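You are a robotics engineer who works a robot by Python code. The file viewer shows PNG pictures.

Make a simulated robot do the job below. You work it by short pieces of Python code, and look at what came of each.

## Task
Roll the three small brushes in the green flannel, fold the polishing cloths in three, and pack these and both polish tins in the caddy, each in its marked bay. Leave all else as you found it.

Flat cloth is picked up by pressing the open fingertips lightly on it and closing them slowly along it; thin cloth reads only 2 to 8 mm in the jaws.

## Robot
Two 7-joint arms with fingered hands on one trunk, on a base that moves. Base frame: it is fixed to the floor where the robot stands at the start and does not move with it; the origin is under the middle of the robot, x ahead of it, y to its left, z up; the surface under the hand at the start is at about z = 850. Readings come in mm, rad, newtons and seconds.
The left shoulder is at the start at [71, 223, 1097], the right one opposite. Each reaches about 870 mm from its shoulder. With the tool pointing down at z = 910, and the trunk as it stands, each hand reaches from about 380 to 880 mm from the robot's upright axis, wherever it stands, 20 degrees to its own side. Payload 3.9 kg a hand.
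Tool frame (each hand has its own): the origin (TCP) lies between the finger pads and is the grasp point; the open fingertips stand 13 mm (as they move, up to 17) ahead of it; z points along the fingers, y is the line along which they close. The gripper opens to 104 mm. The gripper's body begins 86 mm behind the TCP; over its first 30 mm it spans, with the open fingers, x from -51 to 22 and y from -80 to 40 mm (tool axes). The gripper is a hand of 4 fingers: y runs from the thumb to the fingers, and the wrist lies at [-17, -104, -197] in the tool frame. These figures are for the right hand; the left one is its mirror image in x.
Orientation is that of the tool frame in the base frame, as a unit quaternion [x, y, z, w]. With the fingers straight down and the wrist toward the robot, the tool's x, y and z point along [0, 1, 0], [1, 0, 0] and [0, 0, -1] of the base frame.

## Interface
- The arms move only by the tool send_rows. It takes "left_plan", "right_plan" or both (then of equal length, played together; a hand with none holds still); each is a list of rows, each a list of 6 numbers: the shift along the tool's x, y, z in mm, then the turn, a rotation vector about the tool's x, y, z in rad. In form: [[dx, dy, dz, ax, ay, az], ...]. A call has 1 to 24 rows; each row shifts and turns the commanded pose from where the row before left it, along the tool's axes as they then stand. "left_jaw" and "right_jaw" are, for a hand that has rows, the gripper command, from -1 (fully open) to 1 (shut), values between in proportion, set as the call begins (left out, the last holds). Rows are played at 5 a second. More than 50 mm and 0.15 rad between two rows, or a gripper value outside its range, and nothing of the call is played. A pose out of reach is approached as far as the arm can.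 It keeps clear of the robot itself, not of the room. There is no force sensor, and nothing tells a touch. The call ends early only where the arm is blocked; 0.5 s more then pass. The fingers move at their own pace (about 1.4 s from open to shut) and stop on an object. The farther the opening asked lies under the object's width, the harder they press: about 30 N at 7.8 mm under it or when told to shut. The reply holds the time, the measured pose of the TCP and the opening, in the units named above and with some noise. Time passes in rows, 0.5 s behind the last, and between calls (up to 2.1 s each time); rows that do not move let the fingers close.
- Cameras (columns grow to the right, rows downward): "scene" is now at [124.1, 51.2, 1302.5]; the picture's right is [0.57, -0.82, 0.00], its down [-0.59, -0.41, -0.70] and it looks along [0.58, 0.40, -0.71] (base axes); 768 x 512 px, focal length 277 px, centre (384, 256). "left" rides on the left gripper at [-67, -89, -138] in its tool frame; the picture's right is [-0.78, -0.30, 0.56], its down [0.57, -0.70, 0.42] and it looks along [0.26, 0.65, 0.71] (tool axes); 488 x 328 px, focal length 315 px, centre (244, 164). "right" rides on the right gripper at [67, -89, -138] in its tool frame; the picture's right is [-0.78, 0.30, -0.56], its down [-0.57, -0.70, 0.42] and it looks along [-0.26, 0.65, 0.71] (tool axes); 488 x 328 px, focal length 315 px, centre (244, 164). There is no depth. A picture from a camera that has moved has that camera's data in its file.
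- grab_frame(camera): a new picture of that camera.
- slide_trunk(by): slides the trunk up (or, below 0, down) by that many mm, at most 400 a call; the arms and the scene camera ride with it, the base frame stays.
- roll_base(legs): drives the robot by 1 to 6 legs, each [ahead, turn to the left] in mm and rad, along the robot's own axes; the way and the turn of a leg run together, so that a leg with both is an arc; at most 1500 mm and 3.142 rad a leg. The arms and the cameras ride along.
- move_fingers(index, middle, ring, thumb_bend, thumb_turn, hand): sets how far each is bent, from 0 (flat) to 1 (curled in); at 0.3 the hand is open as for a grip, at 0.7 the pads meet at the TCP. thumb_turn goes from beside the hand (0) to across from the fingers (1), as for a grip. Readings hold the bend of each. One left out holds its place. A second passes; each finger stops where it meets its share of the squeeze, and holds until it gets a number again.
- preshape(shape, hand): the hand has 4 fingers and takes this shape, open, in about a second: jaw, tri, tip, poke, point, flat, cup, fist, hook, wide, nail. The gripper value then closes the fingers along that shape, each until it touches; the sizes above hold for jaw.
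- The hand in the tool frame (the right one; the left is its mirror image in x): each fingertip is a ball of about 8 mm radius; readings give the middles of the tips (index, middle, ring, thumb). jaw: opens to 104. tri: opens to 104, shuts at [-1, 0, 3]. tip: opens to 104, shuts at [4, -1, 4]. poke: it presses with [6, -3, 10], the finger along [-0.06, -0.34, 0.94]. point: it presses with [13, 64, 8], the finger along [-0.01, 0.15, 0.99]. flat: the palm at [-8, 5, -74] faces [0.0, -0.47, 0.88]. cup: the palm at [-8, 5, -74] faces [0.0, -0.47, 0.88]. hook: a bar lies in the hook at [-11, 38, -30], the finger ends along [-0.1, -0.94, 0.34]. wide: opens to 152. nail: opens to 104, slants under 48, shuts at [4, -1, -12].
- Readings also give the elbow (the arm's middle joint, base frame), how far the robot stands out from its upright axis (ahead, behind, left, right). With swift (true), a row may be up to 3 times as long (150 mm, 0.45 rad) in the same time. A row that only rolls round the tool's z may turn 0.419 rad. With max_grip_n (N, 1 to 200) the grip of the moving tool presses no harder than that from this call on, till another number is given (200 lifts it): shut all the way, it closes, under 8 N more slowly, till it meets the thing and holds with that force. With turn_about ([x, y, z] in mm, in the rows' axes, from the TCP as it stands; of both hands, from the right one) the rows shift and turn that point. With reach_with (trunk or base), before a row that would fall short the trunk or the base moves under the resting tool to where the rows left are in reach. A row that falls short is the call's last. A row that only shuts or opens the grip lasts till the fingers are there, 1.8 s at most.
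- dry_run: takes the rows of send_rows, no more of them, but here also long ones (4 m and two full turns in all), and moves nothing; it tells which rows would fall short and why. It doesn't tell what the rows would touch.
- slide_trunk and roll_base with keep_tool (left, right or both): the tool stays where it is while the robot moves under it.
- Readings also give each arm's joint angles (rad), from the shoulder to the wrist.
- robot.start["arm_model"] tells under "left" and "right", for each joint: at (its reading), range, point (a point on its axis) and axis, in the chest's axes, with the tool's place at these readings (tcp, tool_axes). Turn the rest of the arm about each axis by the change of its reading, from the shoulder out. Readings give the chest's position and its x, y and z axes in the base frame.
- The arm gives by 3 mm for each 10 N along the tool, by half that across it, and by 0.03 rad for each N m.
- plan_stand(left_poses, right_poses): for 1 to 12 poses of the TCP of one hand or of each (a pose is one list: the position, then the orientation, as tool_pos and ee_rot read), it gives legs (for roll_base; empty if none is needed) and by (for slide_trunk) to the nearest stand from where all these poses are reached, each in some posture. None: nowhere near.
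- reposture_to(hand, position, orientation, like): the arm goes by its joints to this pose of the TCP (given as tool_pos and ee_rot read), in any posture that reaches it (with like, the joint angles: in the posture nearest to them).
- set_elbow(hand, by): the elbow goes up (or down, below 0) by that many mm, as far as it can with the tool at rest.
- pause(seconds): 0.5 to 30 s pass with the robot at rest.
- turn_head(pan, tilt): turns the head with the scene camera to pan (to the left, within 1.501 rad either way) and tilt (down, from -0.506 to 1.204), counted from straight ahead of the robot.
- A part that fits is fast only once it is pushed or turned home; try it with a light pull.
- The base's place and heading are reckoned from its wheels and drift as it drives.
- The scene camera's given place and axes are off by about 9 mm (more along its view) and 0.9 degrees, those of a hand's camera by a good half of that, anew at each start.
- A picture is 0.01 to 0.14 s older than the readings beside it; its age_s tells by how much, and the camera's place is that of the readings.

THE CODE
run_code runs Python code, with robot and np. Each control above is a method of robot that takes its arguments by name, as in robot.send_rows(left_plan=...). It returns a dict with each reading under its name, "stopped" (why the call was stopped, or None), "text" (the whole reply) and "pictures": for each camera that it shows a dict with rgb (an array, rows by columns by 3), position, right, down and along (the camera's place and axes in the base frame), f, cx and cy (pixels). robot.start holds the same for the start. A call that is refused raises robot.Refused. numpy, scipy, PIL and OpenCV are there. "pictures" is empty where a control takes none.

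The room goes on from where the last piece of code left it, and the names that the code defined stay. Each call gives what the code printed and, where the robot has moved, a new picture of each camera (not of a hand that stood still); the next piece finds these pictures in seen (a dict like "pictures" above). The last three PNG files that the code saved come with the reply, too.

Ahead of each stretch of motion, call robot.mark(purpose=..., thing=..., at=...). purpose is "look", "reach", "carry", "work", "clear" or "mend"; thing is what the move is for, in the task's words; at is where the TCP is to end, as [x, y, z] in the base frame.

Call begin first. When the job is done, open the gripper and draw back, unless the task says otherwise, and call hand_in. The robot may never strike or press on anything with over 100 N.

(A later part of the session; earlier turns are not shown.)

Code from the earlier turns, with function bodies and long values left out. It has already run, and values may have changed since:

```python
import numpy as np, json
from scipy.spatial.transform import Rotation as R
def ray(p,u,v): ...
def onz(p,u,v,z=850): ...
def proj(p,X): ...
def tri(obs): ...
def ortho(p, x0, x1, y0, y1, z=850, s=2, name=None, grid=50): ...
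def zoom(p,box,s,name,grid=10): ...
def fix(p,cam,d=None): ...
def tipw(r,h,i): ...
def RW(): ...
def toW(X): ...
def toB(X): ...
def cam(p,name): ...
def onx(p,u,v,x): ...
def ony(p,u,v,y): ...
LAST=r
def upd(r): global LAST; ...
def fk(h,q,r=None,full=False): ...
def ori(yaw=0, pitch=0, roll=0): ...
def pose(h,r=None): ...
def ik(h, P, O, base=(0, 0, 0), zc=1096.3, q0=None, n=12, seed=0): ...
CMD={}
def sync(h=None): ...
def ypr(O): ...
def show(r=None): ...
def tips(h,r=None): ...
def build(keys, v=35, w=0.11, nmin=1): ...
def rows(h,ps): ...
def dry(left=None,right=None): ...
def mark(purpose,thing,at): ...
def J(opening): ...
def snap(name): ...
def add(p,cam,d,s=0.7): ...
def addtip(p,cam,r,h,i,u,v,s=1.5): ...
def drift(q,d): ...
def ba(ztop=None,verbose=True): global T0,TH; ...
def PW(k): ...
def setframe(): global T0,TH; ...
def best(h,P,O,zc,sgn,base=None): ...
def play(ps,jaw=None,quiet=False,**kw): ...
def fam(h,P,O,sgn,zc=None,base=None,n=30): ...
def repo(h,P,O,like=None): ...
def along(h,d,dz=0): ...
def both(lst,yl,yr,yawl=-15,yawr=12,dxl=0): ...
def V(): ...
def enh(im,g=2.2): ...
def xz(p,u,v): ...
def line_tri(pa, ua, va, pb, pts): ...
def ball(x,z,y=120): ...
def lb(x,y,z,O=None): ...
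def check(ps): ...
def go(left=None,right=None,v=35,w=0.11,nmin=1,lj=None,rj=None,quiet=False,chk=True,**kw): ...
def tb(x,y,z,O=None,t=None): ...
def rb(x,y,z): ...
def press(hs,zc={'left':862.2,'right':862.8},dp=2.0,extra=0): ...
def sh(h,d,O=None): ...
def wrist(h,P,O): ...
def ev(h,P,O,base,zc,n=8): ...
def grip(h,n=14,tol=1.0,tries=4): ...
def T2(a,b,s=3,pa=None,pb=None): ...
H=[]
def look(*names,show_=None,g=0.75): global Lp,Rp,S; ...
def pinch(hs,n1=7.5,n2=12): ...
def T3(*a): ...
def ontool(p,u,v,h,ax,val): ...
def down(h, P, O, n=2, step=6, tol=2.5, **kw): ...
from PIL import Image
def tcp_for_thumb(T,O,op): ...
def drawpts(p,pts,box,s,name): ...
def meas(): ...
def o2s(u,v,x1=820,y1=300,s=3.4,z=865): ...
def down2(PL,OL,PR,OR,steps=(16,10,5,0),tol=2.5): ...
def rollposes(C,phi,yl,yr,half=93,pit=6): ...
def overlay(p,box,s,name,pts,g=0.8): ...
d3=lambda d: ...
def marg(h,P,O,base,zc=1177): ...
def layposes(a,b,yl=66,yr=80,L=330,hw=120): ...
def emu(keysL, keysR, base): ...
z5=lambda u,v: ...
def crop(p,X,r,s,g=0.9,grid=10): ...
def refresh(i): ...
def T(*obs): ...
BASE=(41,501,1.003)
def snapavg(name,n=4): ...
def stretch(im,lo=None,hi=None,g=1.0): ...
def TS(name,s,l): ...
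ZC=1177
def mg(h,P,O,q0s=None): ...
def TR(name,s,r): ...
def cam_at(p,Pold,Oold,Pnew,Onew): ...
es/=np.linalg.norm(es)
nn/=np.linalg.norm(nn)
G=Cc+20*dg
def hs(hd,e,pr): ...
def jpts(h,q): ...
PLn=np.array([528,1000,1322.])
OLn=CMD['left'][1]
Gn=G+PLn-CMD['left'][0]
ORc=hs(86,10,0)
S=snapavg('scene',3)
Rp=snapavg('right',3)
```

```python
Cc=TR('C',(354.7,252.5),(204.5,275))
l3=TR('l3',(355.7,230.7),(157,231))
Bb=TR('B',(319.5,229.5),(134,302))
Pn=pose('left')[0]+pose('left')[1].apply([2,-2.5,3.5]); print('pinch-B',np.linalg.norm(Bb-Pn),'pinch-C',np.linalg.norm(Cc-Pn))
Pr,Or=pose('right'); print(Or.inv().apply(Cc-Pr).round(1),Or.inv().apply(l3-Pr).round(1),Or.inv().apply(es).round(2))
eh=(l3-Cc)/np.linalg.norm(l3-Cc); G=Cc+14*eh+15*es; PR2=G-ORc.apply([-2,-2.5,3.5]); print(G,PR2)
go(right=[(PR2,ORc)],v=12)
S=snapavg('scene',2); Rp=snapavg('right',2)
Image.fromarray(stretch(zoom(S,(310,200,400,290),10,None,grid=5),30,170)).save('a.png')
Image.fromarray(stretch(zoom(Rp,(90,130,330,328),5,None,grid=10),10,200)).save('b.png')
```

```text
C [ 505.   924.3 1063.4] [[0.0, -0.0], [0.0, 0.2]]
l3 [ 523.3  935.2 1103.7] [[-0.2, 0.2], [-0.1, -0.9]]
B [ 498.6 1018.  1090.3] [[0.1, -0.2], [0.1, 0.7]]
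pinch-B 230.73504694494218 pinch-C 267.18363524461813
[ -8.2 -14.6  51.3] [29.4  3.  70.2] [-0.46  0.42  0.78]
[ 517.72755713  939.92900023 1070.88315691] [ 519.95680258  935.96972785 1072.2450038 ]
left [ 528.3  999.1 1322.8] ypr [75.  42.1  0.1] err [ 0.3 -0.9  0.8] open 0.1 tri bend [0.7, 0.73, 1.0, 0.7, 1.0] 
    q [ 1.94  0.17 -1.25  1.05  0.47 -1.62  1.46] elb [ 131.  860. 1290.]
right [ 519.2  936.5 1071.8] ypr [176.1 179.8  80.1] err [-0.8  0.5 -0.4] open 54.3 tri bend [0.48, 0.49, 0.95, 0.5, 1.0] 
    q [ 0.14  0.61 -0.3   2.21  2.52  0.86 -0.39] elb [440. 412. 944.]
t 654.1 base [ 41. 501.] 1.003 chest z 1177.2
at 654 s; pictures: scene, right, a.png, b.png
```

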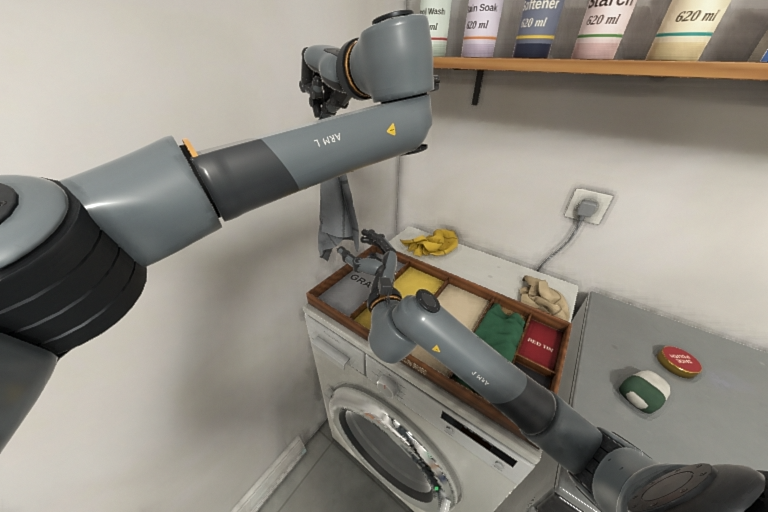

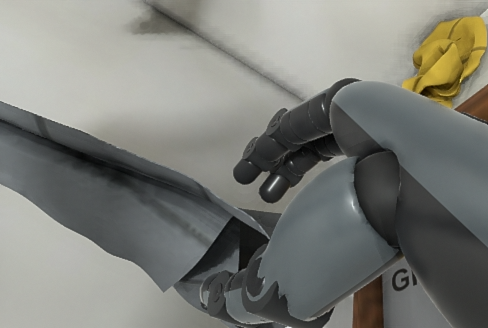

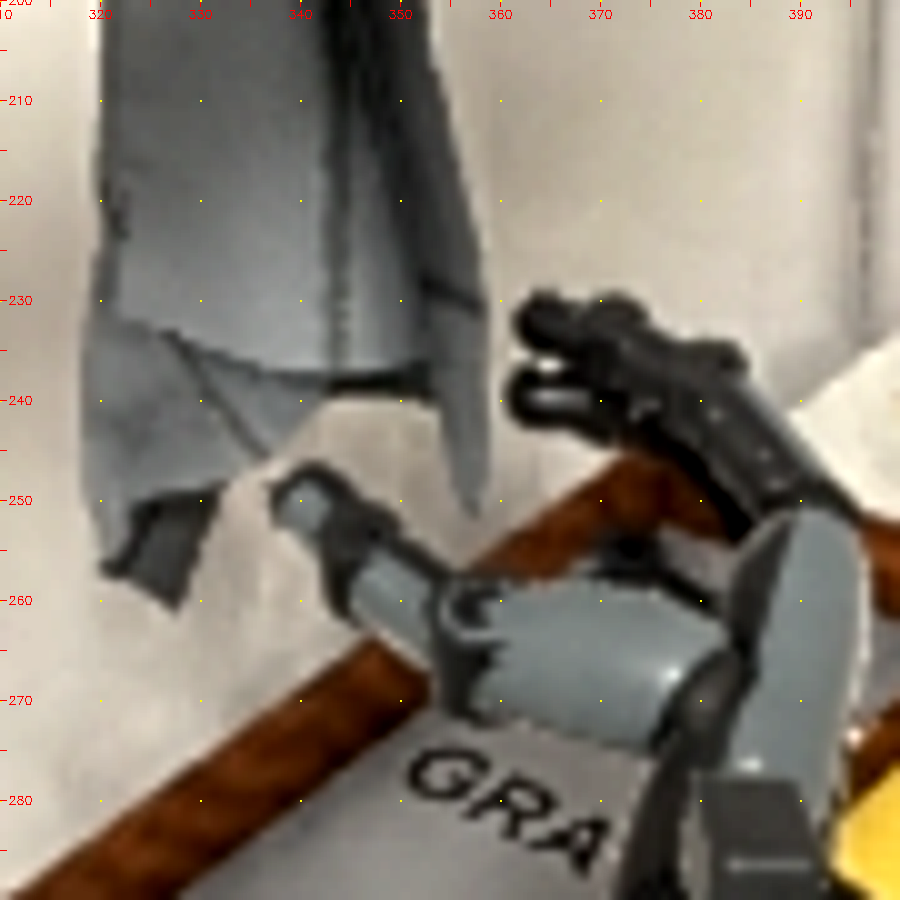

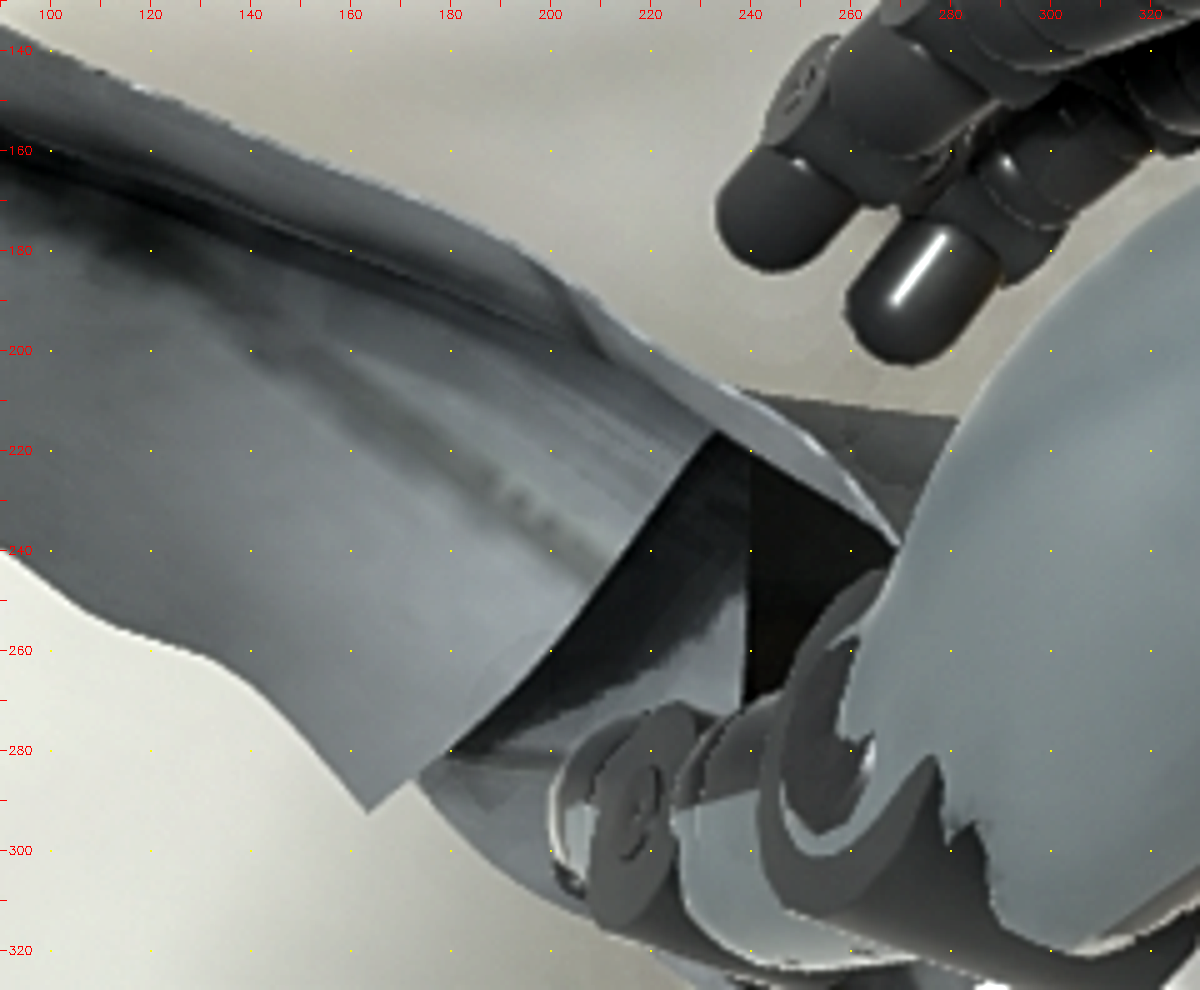

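```python
idx=[(i,p['cam'],p['position'].round().tolist()) for i,p in enumerate(H)][-10:]; print(idx)
Sa=H[-6]; Sb=H[-4]; Rb_=H[-3]
def shifted(p,d):
    q=dict(p); q['position']=p['position']+d; return q
dsh=np.array([528.2,999.2,1322.9])-np.array([525.7,922.8,1320.8])
Sa2=shifted(Sa,dsh)
def T3(n,obs):
    P,e=tri(obs); print(n,P.round(1),'dist',np.linalg.norm(P-Pn).round(1),np.round(e,1).tolist()); return P
T3('B',[(Sb,319.5,229.8),(Rb_,134,302)]); Bq=T3('B now',[(S,321,231),(Rp,163.5,292.5)])
e1_=T3('l1 end',[(S,343.7,237),(Rp,210.5,246.5)])
T3('l3 end',[(S,337,245.7),(Rp,200,283)])
T3('D',[(Sa2,349,272.7),(Sb,327.3,260.7)]); T3('D2',[(Sa2,343.5,270),(Sb,319.5,256.5)]); T3('C',[(Sa2,385.7,266),(Sb,354.7,252.5)]); T3('l3end',[(Sa2,362.5,259.3),(Sb,335.7,245.5)])
print('B to stripe',np.linalg.norm(Bq-e1_))
Image.fromarray(stretch(zoom(Rb_,(0,140,260,328),5,None,grid=10),10,170)).save('b.png')
```

```text
[(269, 'scene', [146.0, 600.0, 1401.0]), (270, 'right', [576.0, 544.0, 1150.0]), (271, 'scene', [146.0, 600.0, 1400.0]), (272, 'right', [581.0, 591.0, 1099.0]), (273, 'scene', [146.0, 600.0, 1400.0]), (274, 'right', [581.0, 591.0, 1099.0]), (275, 'scene', [146.0, 600.0, 1401.0]), (276, 'right', [420.0, 730.0, 1106.0]), (277, 'scene', [146.0, 600.0, 1401.0]), (278, 'right', [424.0, 793.0, 1116.0])]
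B [ 498.2 1017.4 1090.1] dist 230.9 [[0.2, -0.3], [0.1, 1.0]]
B now [ 495.8 1010.5 1090.3] dist 230.6 [[0.1, -0.1], [0.1, 0.6]]
l1 end [ 515.7  963.4 1082. ] dist 239.7 [[-0.0, 0.0], [-0.0, -0.1]]
l3 end [ 487.6  954.8 1080.2] dist 245.8 [[0.7, -1.0], [1.0, 5.1]]
D [ 534.8 1048.   969. ] dist 353.0 [[-0.0, 0.0], [0.0, -0.0]]
D2 [ 485.7 1016.5 1024.2] dist 297.6 [[0.0, -0.1], [-0.0, 0.1]]
C [ 488.3  908.3 1081.3] dist 257.4 [[-0.4, 0.9], [0.3, -0.8]]
l3end [ 495.1  969.3 1068.4] dist 254.1 [[0.0, -0.1], [-0.0, 0.1]]
B to stripe 51.81963701806674
at 654 s; pictures: b.png
```

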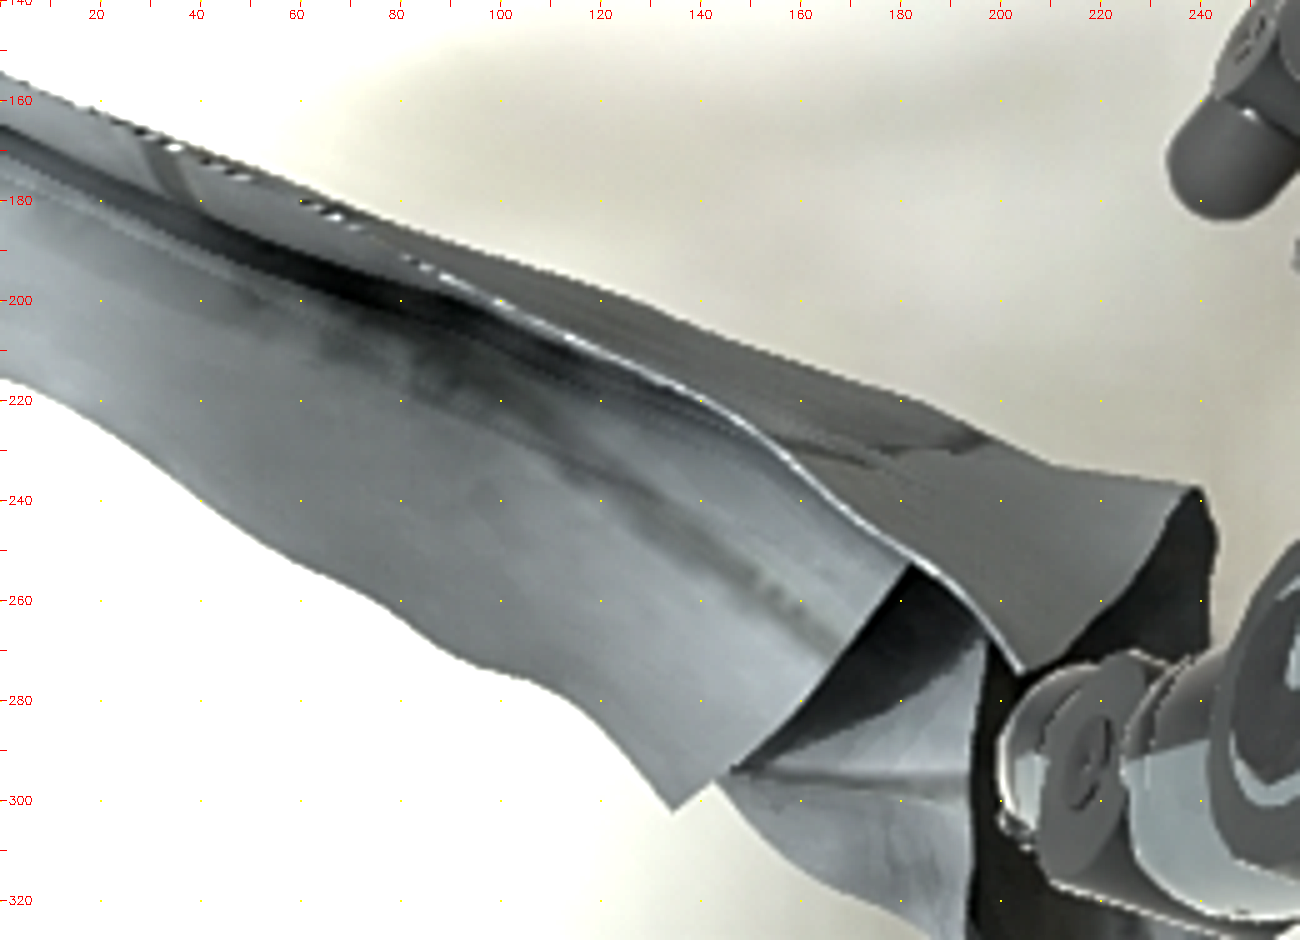

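```python
PLh=np.array([545,870,1312.]); OLh=ori(-38,58)
Pr0,Or0=CMD['right']
ORb=hs(160,8,10)
kl=[(np.array([530,985,1320]),ori(62,44)),(np.array([538,925,1316]),ori(10,52)),(PLh,OLh)]
kr=[(Pr0+[15,-75,-3],hs(95,10,3)),(np.array([620,800,1075]),hs(130,9,7)),(np.array([680,830,1080]),ORb)]
dry(kl+[kl[-1]],kr+[(np.array([570,880,1085]),hs(170,8,10))])
for k in kr+[(np.array([570,880,1085]),hs(170,8,10))]: print(mg('right',*k))
print(mg('left',PLh,OLh,q0s=[[1.4,0.61,-1.06,1.57,0.12,-0.07,1.37]]))
print(jpts('left',mg('left',PLh,OLh,q0s=[[1.4,0.61,-1.06,1.57,0.12,-0.07,1.37]])[1])[0][3:])
```

```text
every row is in reach
(np.float64(0.17), [-0.1, 0.9, -0.1, 2.3, 2.6, 0.6, -0.2], [445.0, 314.0, 985.0])
(np.float64(0.11), [-0.2, 1.0, 0.2, 1.8, 2.8, -0.6, -0.0], [475.0, 296.0, 1034.0])
(np.float64(0.23), [0.6, 0.9, -0.1, 0.8, 2.6, -1.5, 0.0], [541.0, 472.0, 1072.0])
(np.float64(0.15), [0.6, 0.9, -0.2, 1.2, 2.7, -1.3, 0.0], [533.0, 468.0, 1054.0])
(np.float64(0.91), [1.7, 0.5, -1.4, 1.0, 0.4, 0.8, 1.5], [47.0, 941.0, 1259.0])
[[  49.  942. 1248.]
 [ 151.  989. 1256.]
 [ 377. 1039. 1319.]
 [ 421. 1007. 1327.]]
at 654 s; pictures: scene
```

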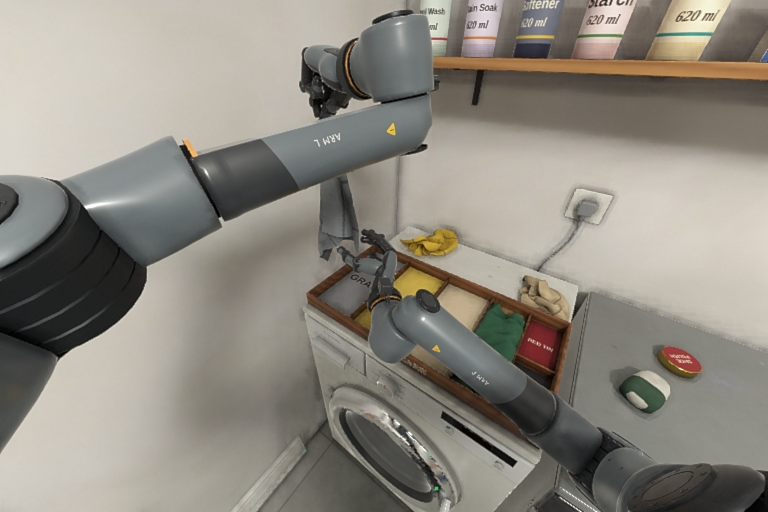

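```python
mark('reach','corner of the short edge of the gray cloth',(570,860,1085))
PLh=np.array([545,845,1312.])
kl=[(np.array([529,995,1321]),ori(70,43)),(np.array([538,925,1316]),ori(14,52)),(PLh,OLh)]
kr=[(Pr0+[12,-75,-2],hs(95,10,3)),(np.array([630,780,1078]),hs(128,9,7)),(np.array([700,790,1090]),hs(150,4,12))]
go(left=kl,right=kr,v=20,w=0.085)
```

```text
left [ 545.6  846.1 1312. ] ypr [-37.6  57.6   0.1] err [ 0.6  1.1 -0. ] open 0.1 tri bend [0.7, 0.72, 1.0, 0.7, 1.0] 
    q [ 1.9   0.58 -1.67  1.23  0.75  0.75  1.27] elb [  34.  929. 1305.]
right [ 699.8  790.6 1090.3] ypr [168.2 108.6  77. ] err [-0.2  0.6  0.3] open 54.3 tri bend [0.48, 0.49, 0.95, 0.5, 1.0] 
    q [ 0.39  0.91  0.26  1.12  2.42 -1.34  0.09] elb [ 523.  422. 1033.]
t 661.4 base [ 41. 501.] 1.003 chest z 1175.6
at 661 s; pictures: scene, right, left
```

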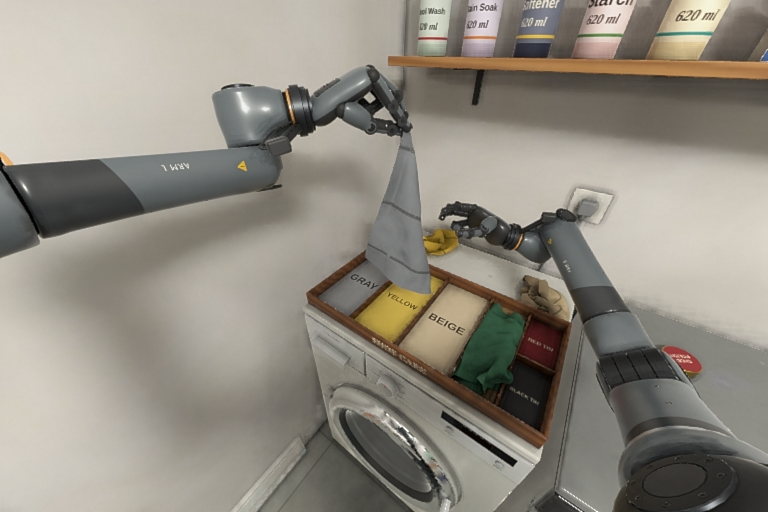

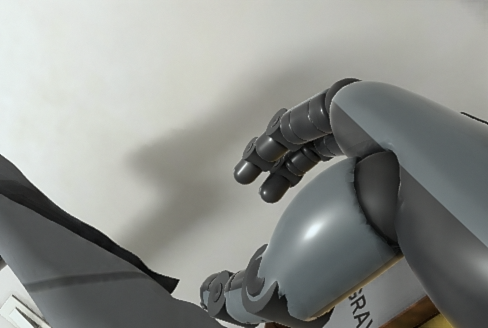

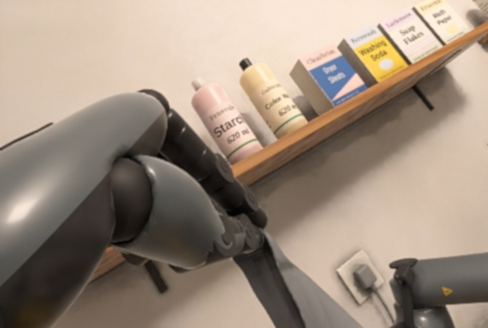

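```python
S=snapavg('scene',3); Rp=snapavg('right',3)
Image.fromarray(stretch(zoom(S,(350,120,490,300),6,None,grid=10),30,170)).save('a.png')
Image.fromarray(stretch(zoom(Rp,(0,0,488,328),3,None,grid=10),10,200)).save('b.png')
```

```text
at 664 s; pictures: a.png, b.png
```

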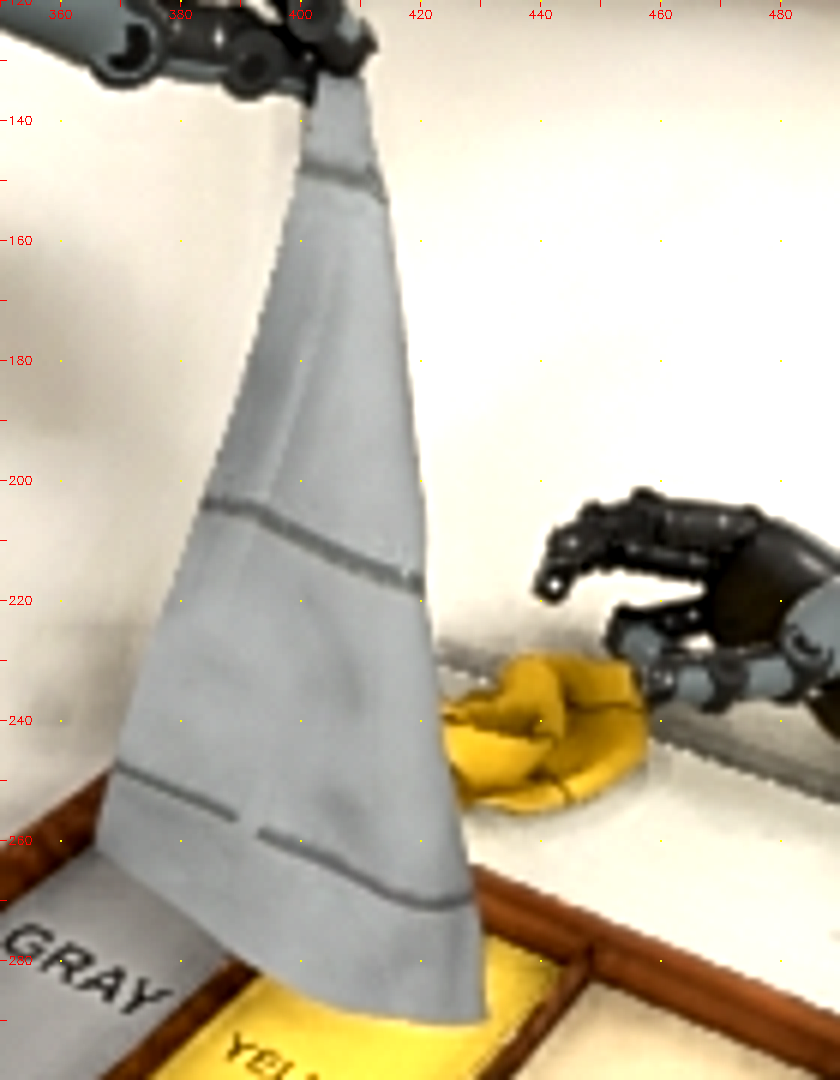

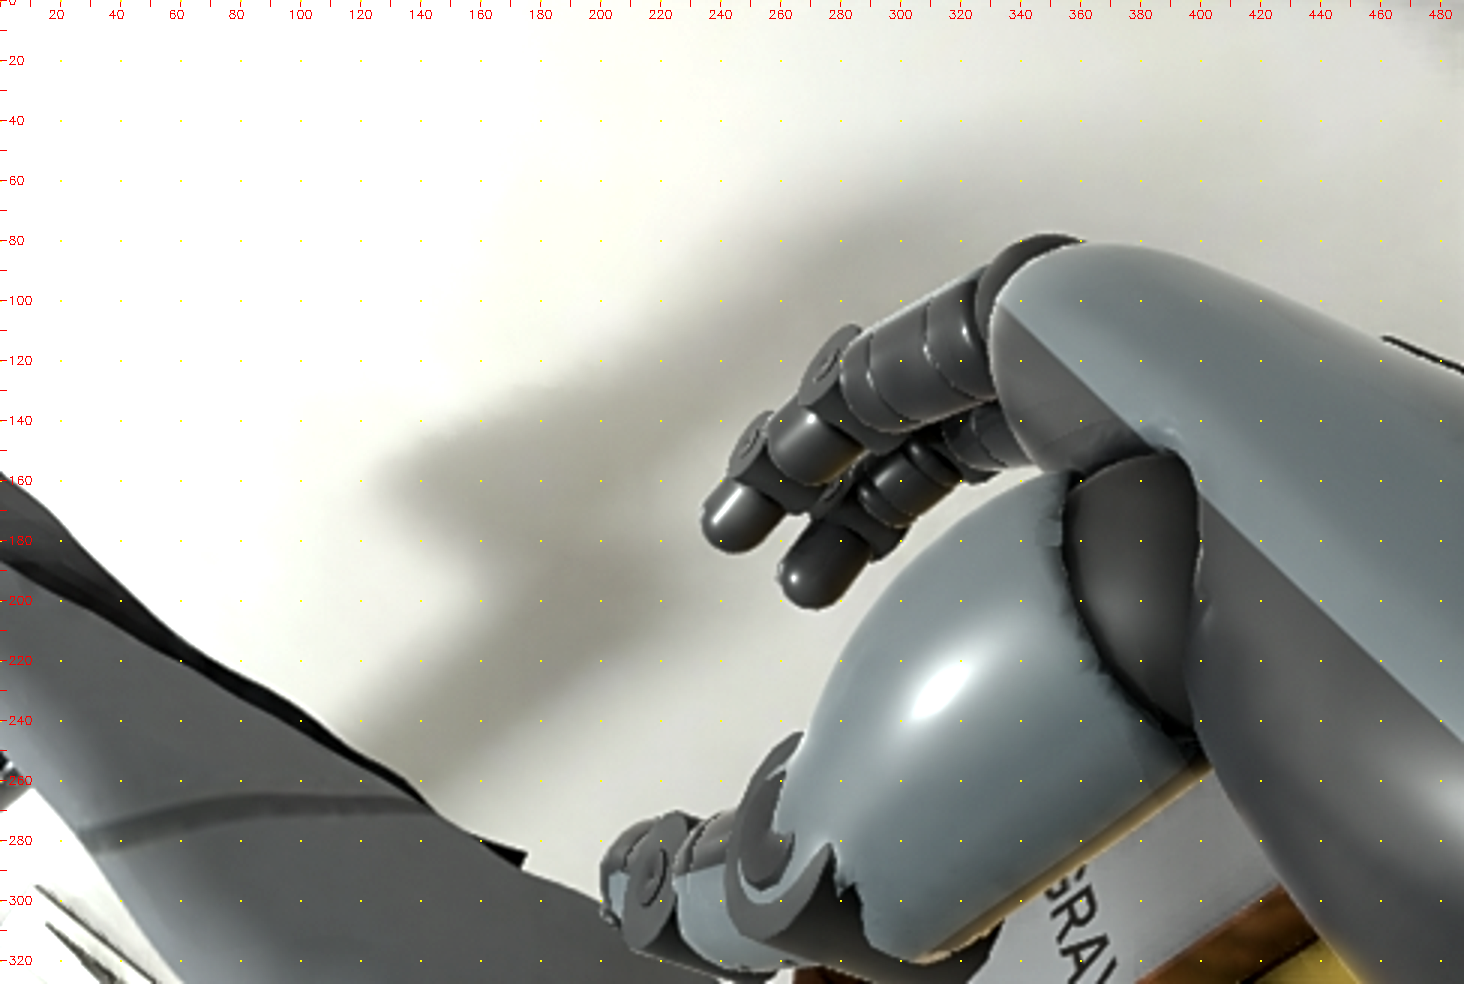

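```python
Pn=pose('left')[0]+pose('left')[1].apply([2,-2.5,3.5])
def ray_sphere(p,u,v,C,r):
    o,d=ray(p,u,v); d=d/np.linalg.norm(d); b=(o-C)@d; c=(o-C)@(o-C)-r*r; s=np.sqrt(max(b*b-c,0)); return o+d*(-b+s)
Bq=ray_sphere(Rp,175,284,Pn,230.7); print(Bq.round(1),(Bq-Pn).round())
PLh=np.array([500,805,1312.]); OLh=ori(-57,50)
ORb=hs(166,4,8); PRb=np.array([615,832,1085.])
print(mg('left',PLh,OLh),mg('right',PRb,ORb)); print(jpts('left',mg('left',PLh,OLh)[1])[0][3:])
dry([(PLh,OLh)],[(PRb,ORb)])
```

```text
[ 577.2  867.6 1080.1] [  29.   21. -228.]
(np.float64(0.76), [2.0, 0.5, -1.8, 1.0, 0.6, 1.2, 1.5], [58.0, 910.0, 1323.0]) (np.float64(0.44), [0.5, 0.9, 0.1, 1.2, 2.4, -1.4, 0.2], [520.0, 449.0, 1030.0])
[[  56.  912. 1323.]
 [ 158.  959. 1330.]
 [ 389. 1010. 1369.]
 [ 420.  964. 1365.]]
every row is in reach
at 666 s; pictures: scene
```

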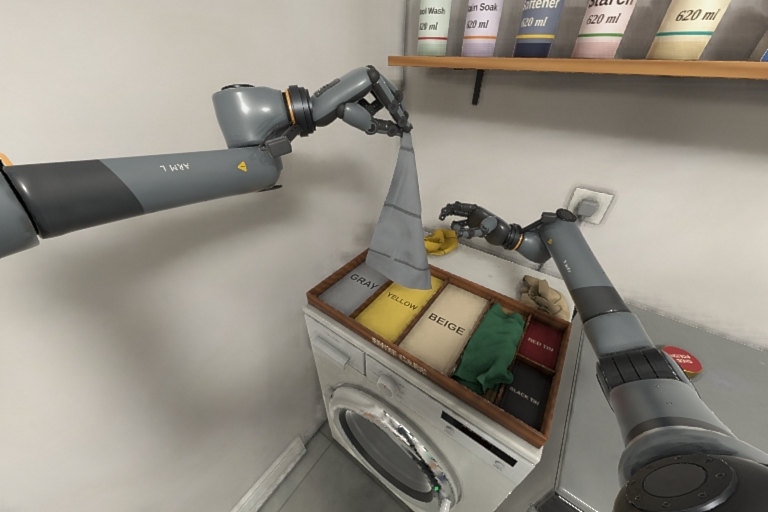

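```python
go(left=[(PLh,OLh)],right=[(PRb,ORb)],v=12,w=0.05,rj=J(40))
```

```text
left [ 500.9  805.4 1310.7] ypr [-57.1  49.6   0.2] err [ 0.9  0.4 -1.3] open 0.1 tri bend [0.7, 0.72, 1.0, 0.7, 1.0] 
    q [ 1.99  0.5  -1.79  1.05  0.61  1.18  1.46] elb [  53.  910. 1323.]
right [ 615.3  833.  1083.3] ypr [-166.3  118.    80.9] err [ 0.3  1.  -1.7] open 40.5 tri bend [0.55, 0.55, 0.95, 0.54, 1.0] 
    q [ 0.47  0.85  0.11  1.2   2.42 -1.44  0.18] elb [ 522.  448. 1031.]
t 668.3 base [ 41. 501.] 1.003 chest z 1176.3
at 668 s; pictures: scene, right, left
```

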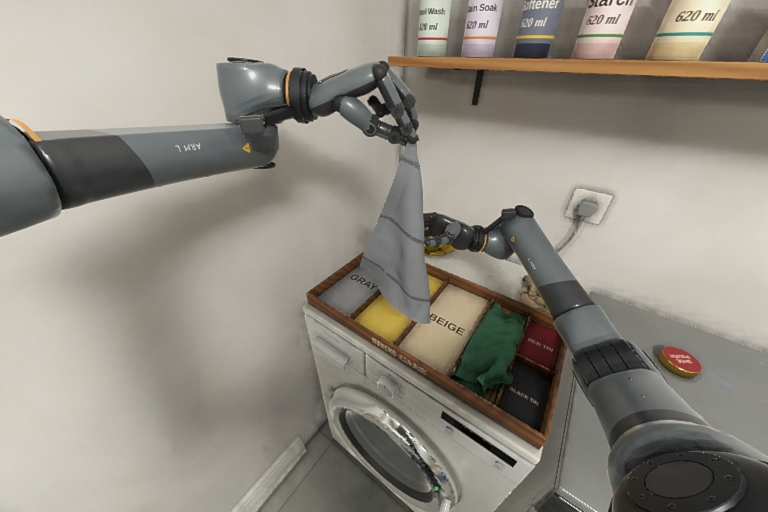

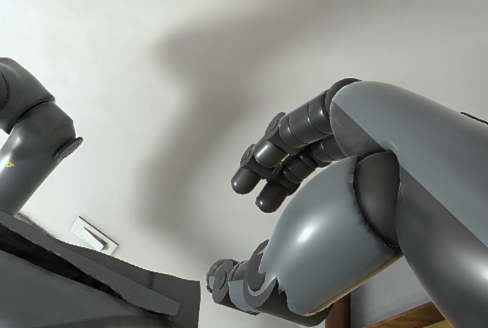

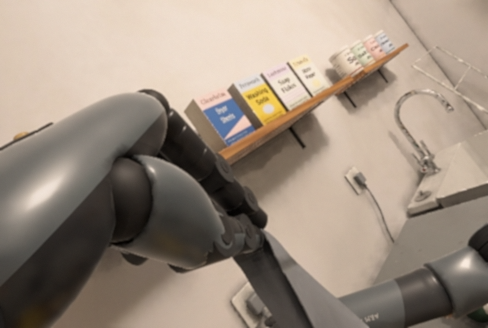

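```python
S=snapavg('scene',3); Rp=snapavg('right',4)
Image.fromarray(stretch(zoom(S,(350,120,490,310),6,None,grid=10),30,170)).save('a.png')
Image.fromarray(stretch(zoom(Rp,(0,100,300,328),5,None,grid=10),5,150,0.7)).save('b.png')
```

```text
at 671 s; pictures: a.png, b.png
```

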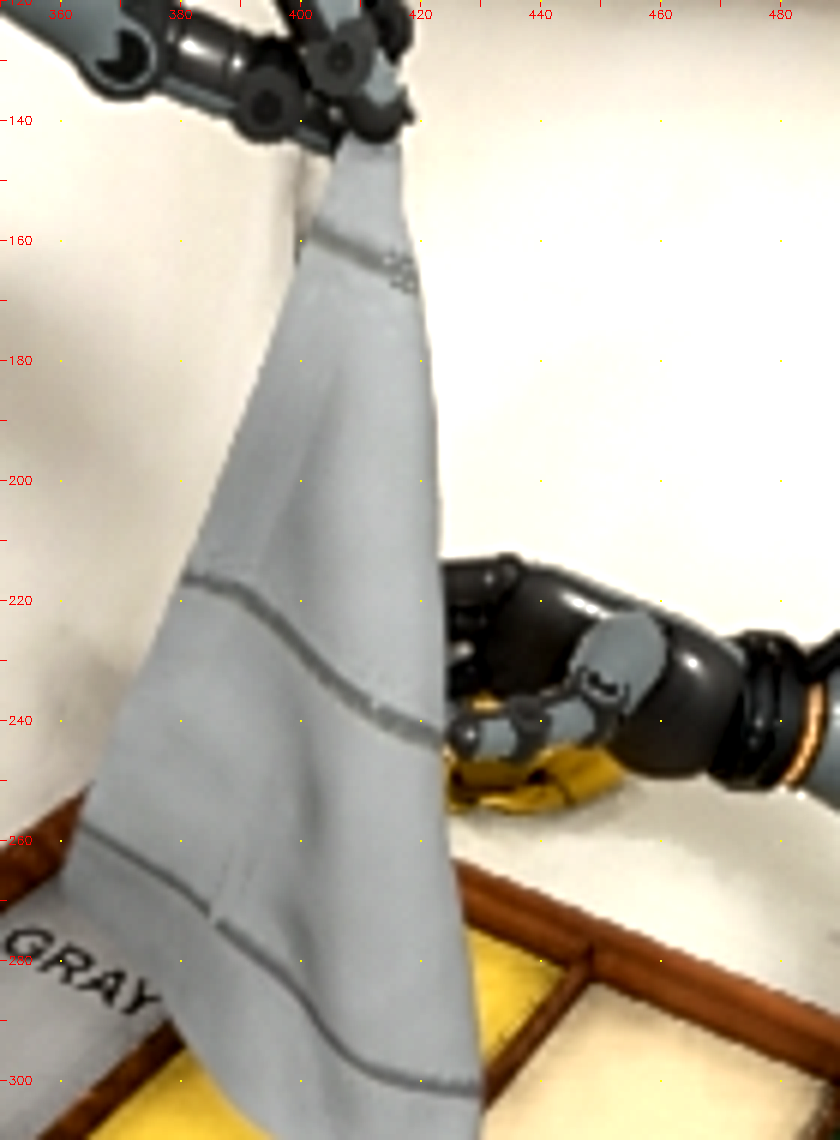

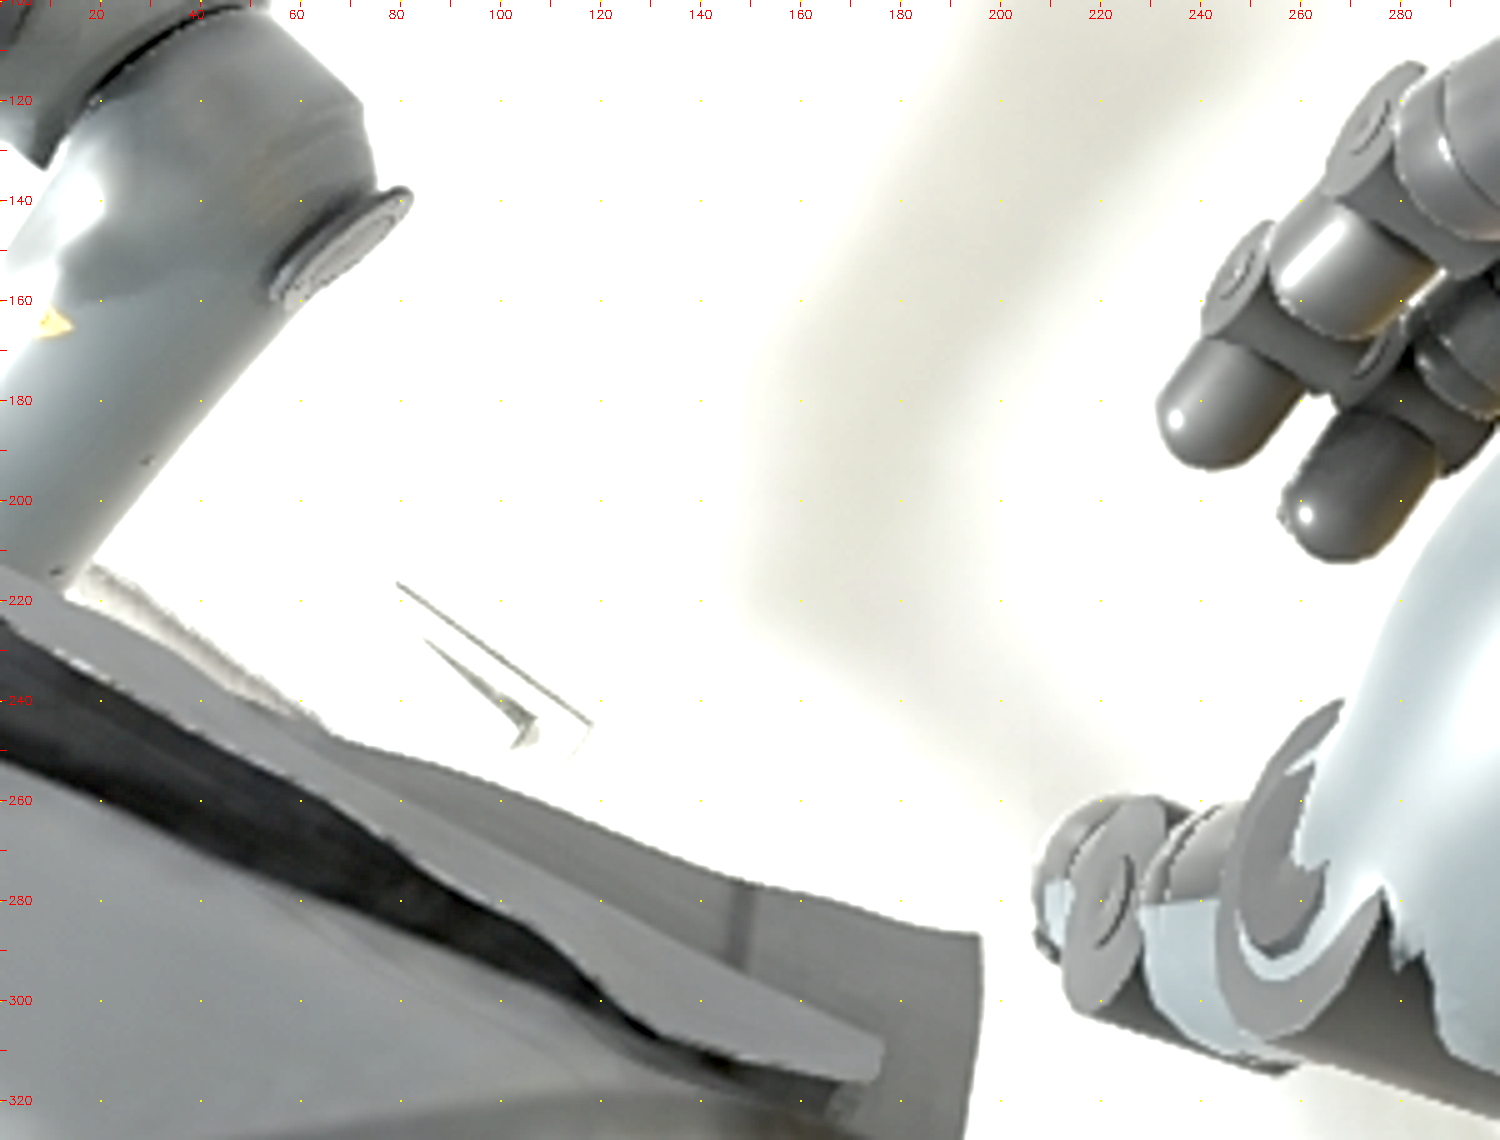

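```python
Pn=pose('left')[0]+pose('left')[1].apply([2,-2.5,3.5]); print(Pn.round())
Image.fromarray(stretch(zoom(Rp,(80,255,210,328),11,None,grid=5),5,130,0.7)).save('b.png')
def ray_sphere2(p,u,v,C,r):
    o,d=ray(p,u,v); d=d/np.linalg.norm(d); b=(o-C)@d; c=(o-C)@(o-C)-r*r; disc=b*b-c; s=np.sqrt(max(disc,0)); return (o+d*(-b+s)).round(1),(o+d*(-b-s)).round(1),round(np.sqrt(max(0,(o-C)@(o-C)-b*b)),1)
print('B',ray_sphere2(Rp,175.5,316,Pn,230.7)); print('flute',ray_sphere2(Rp,176,307,Pn,247)); print('C',ray_sphere2(Rp,196,287,Pn,267))
print(TR('C',(360.5,267.5),(196,287)))
Pr,Or=pose('right'); print(Rp['position'].round())
```

```text
[ 503.  806. 1307.]
B (array([ 561.2,  799. , 1082.7]), array([ 561.2,  799. , 1082.7]), np.float64(231.3))
flute (array([ 482.9,  848.7, 1064.2]), array([ 638.2,  758.8, 1105.1]), np.float64(229.2))
C (array([ 471.7,  882.3, 1052.7]), array([ 676.3,  742.3, 1113.4]), np.float64(234.5))
C [ 475.3  882.8 1056.4] [[0.7, 1.8], [-0.9, -4.2]]
[ 475.28406738  882.79535636 1056.384805  ]
[ 729.  706. 1129.]
at 671 s; pictures: b.png
```

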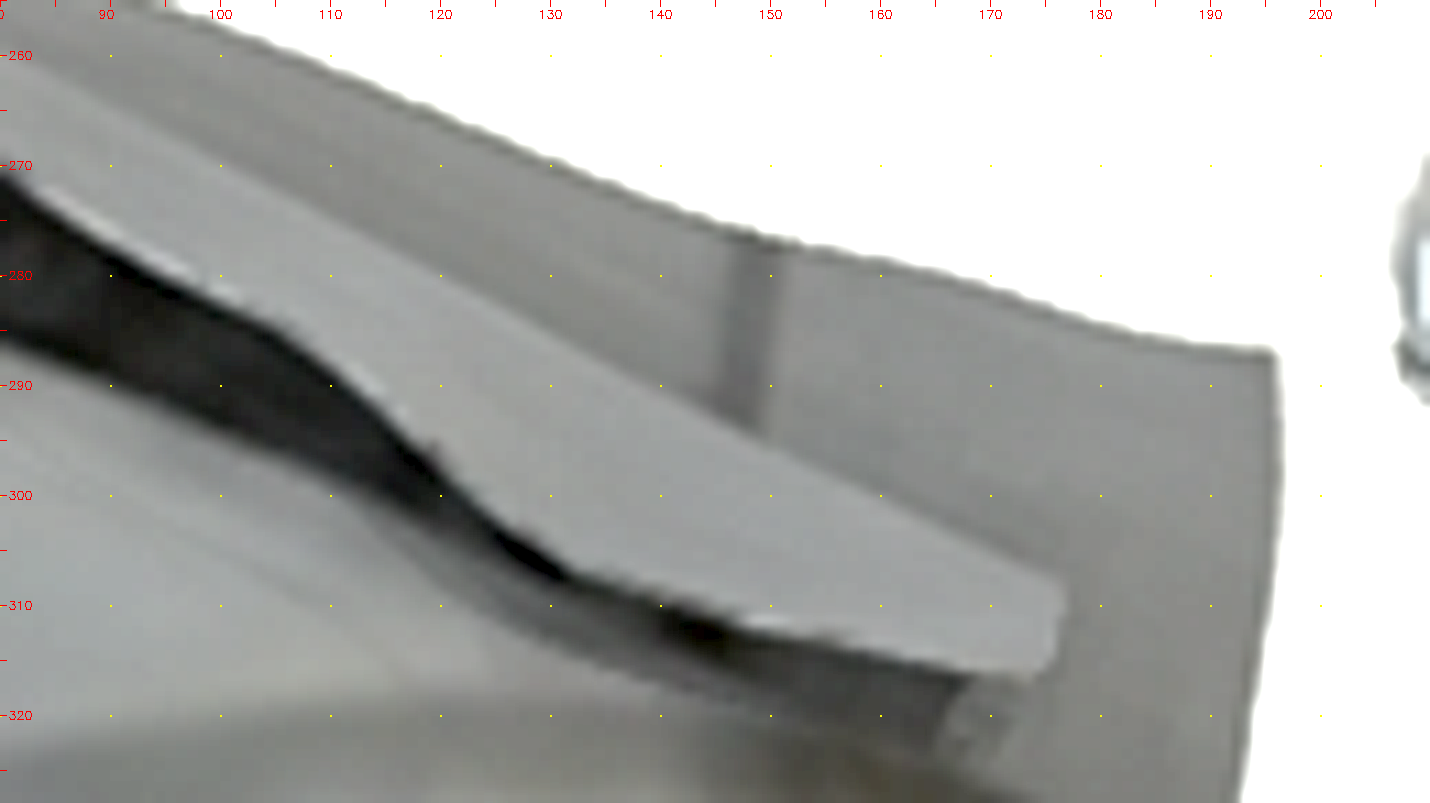

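```python
R1=Rp
Pr,Or=pose('right'); th=np.array(LAST['right_fingertips'][3]); print(th)
rayd=(Pr+Or.apply(th)-Rp['position']); rayd/=np.linalg.norm(rayd); print(rayd.round(2),np.degrees(np.arctan2(rayd[1],rayd[0])).round())
o,d=ray(Rp,174,316.5); Bq=o+d*(537-o[0])/d[0]; print(Bq.round(1))
sdir=np.array([np.cos(np.radians(145)),np.sin(np.radians(145)),0]); leftv=np.array([-sdir[1],sdir[0],0])
Tt=Bq+[0,0,8]+6*leftv-32*sdir
go(right=[(Tt-ORb.apply(th)+[0,0,1.5],ORb)],v=12)
```

```text
[  0.  -29.1   4.1]
[-0.75  0.6  -0.3 ] 141.0
[ 537.   811.6 1076.8]
left [ 500.8  805.1 1310.7] ypr [-57.2  49.6   0.1] err [ 0.8  0.1 -1.3] open 0.1 tri bend [0.7, 0.72, 1.0, 0.7, 1.0] 
    q [ 1.99  0.5  -1.79  1.05  0.61  1.18  1.46] elb [  60.  911. 1322.]
right [ 571.6  815.2 1090.2] ypr [-166.   118.2   80.9] err [0.6 0.  0.2] open 40.5 tri bend [0.55, 0.55, 0.95, 0.54, 1.0] 
    q [ 0.29  0.88  0.14  1.48  2.48 -1.3   0.22] elb [ 509.  401. 1017.]
t 673.7 base [ 41. 501.] 1.003 chest z 1176.0
at 674 s; pictures: scene, right
```

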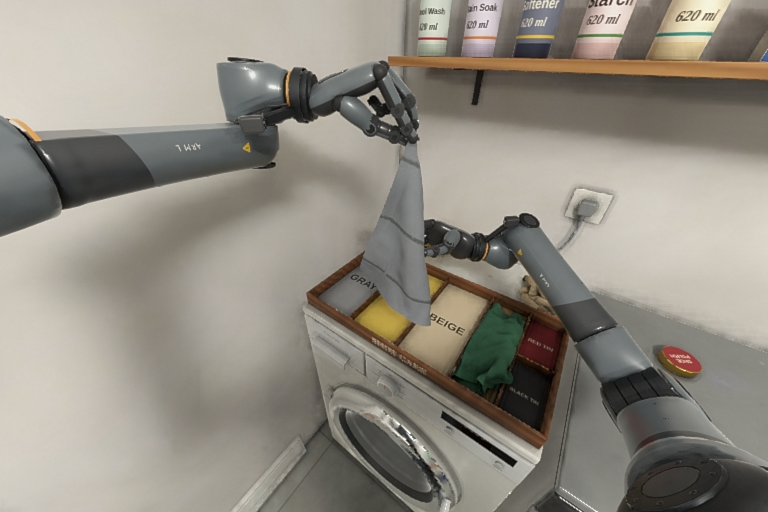

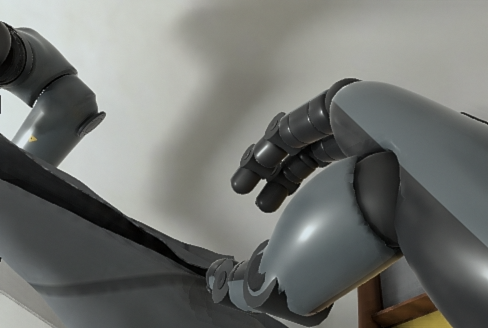

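```python
Rp=snapavg('right',4); S=snapavg('scene',2)
Image.fromarray(stretch(zoom(Rp,(70,170,280,328),7,None,grid=5),5,130,0.7)).save('b.png')
print(proj(Rp,Bq))
```

```text
[226.87584408 275.99756189]
at 674 s; pictures: b.png
```

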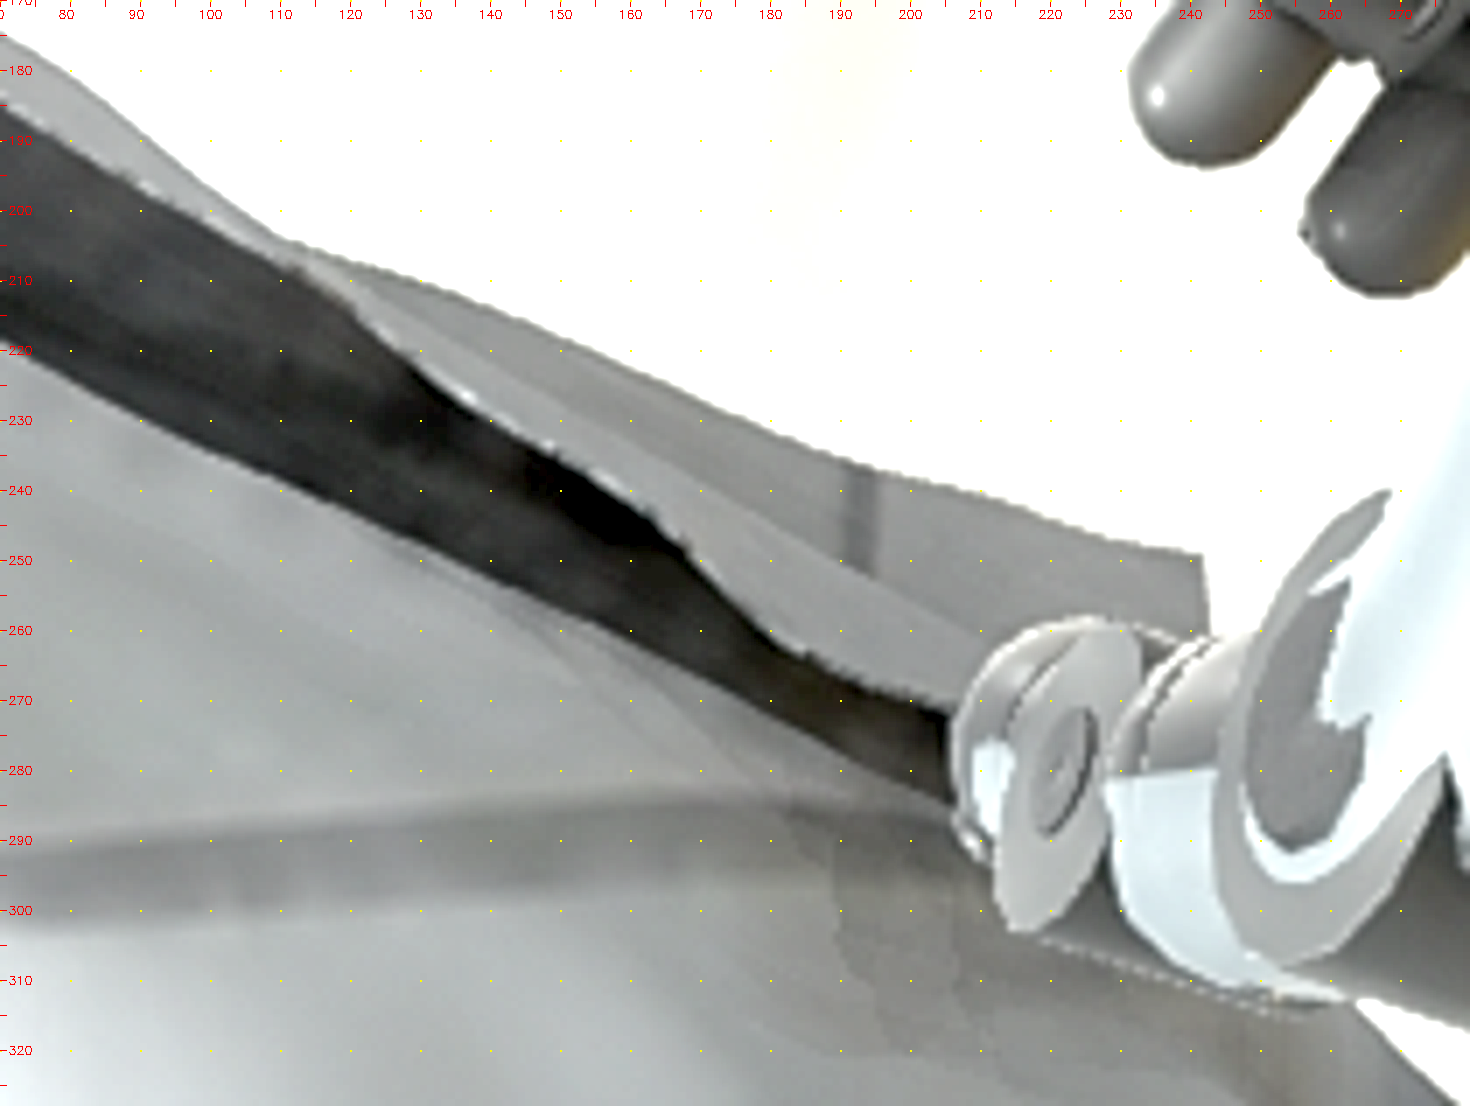

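```python
edge1=[(60,260),(81,271),(95,280),(105,285),(118,296),(125,303),(131,307),(147,311),(160,314),(174,316.5)]
sil1=[(0,250),(40,268),(80,285),(110,297),(131,308),(150,318),(165,324)]
Pr,Or=pose('right'); Tw=Pr+Or.apply(th)
fr=lambda X:np.array([(X-Tw)@sdir,(X-Tw)@leftv,(X-Tw)[2]]).round(1)
for u,v in ((120,214),(140,229),(160,242),(170,251),(182,263),(195,268.5),(205,271)):
    X,e=line_tri(Rp,u,v,R1,edge1); print('edge',X,e,fr(X))
for u,v in ((100,232),(140,250),(180,271),(204,284)):
    X,e=line_tri(Rp,u,v,R1,sil1); print('sil',X,e,fr(X))
print('Bq',fr(Bq),'thumb px',proj(Rp,Tw))
print('C',tri([(R1,196,287),(Rp,241.5,249)]))
```

```text
edge [ 541.6  798.3 1147.5] 0.04 [21.1  2.6 61. ]
edge [ 535.8  802.6 1134.4] 0.03 [28.3  2.4 47.9]
edge [ 535.9  803.5 1121.2] 0.01 [28.8  1.6 34.7]
edge [ 535.3  803.1 1113.6] 0.01 [29.   2.3 27.1]
edge [ 532.5  803.5 1103.6] 0.01 [31.6  3.5 17.1]
edge [ 530.9  807.  1094.8] 0.02 [34.9  1.6  8.3]
edge [ 533.2  808.  1089.3] 0.01 [33.6 -0.6  2.8]
sil [ 505.3  806.5 1151.9] 0.01 [55.6 16.7 65.4]
sil [ 509.2  810.  1126.1] 0.0 [54.4 11.6 39.6]
sil [ 510.   814.3 1097.6] 0.01 [56.2  7.6 11.1]
sil [ 510.6  816.7 1079.4] 0.01 [57.1  5.3 -7.1]
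Bq [32.5 -5.6 -9.7] thumb px [223.25065919 282.31650924]
C (array([ 530.86264626,  842.03736278, 1070.96123319]), [array([-0.6, -0.8]), array([0.7, 0.8])])
at 674 s; pictures: none, as the robot has not moved
```

```python
P0=CMD['right'][0].copy()
go(right=[(P0+16*sdir+9*leftv+[0,0,4],ORb),(P0+43*sdir+9*leftv+[0,0,4],ORb)],v=7,quiet=True)
Rp=snapavg('right',2); S=snapavg('scene',2)
Image.fromarray(stretch(zoom(Rp,(100,150,310,328),6,None,grid=5),5,130,0.7)).save('b.png')
```

```text
at 677 s; pictures: scene, right, b.png
```

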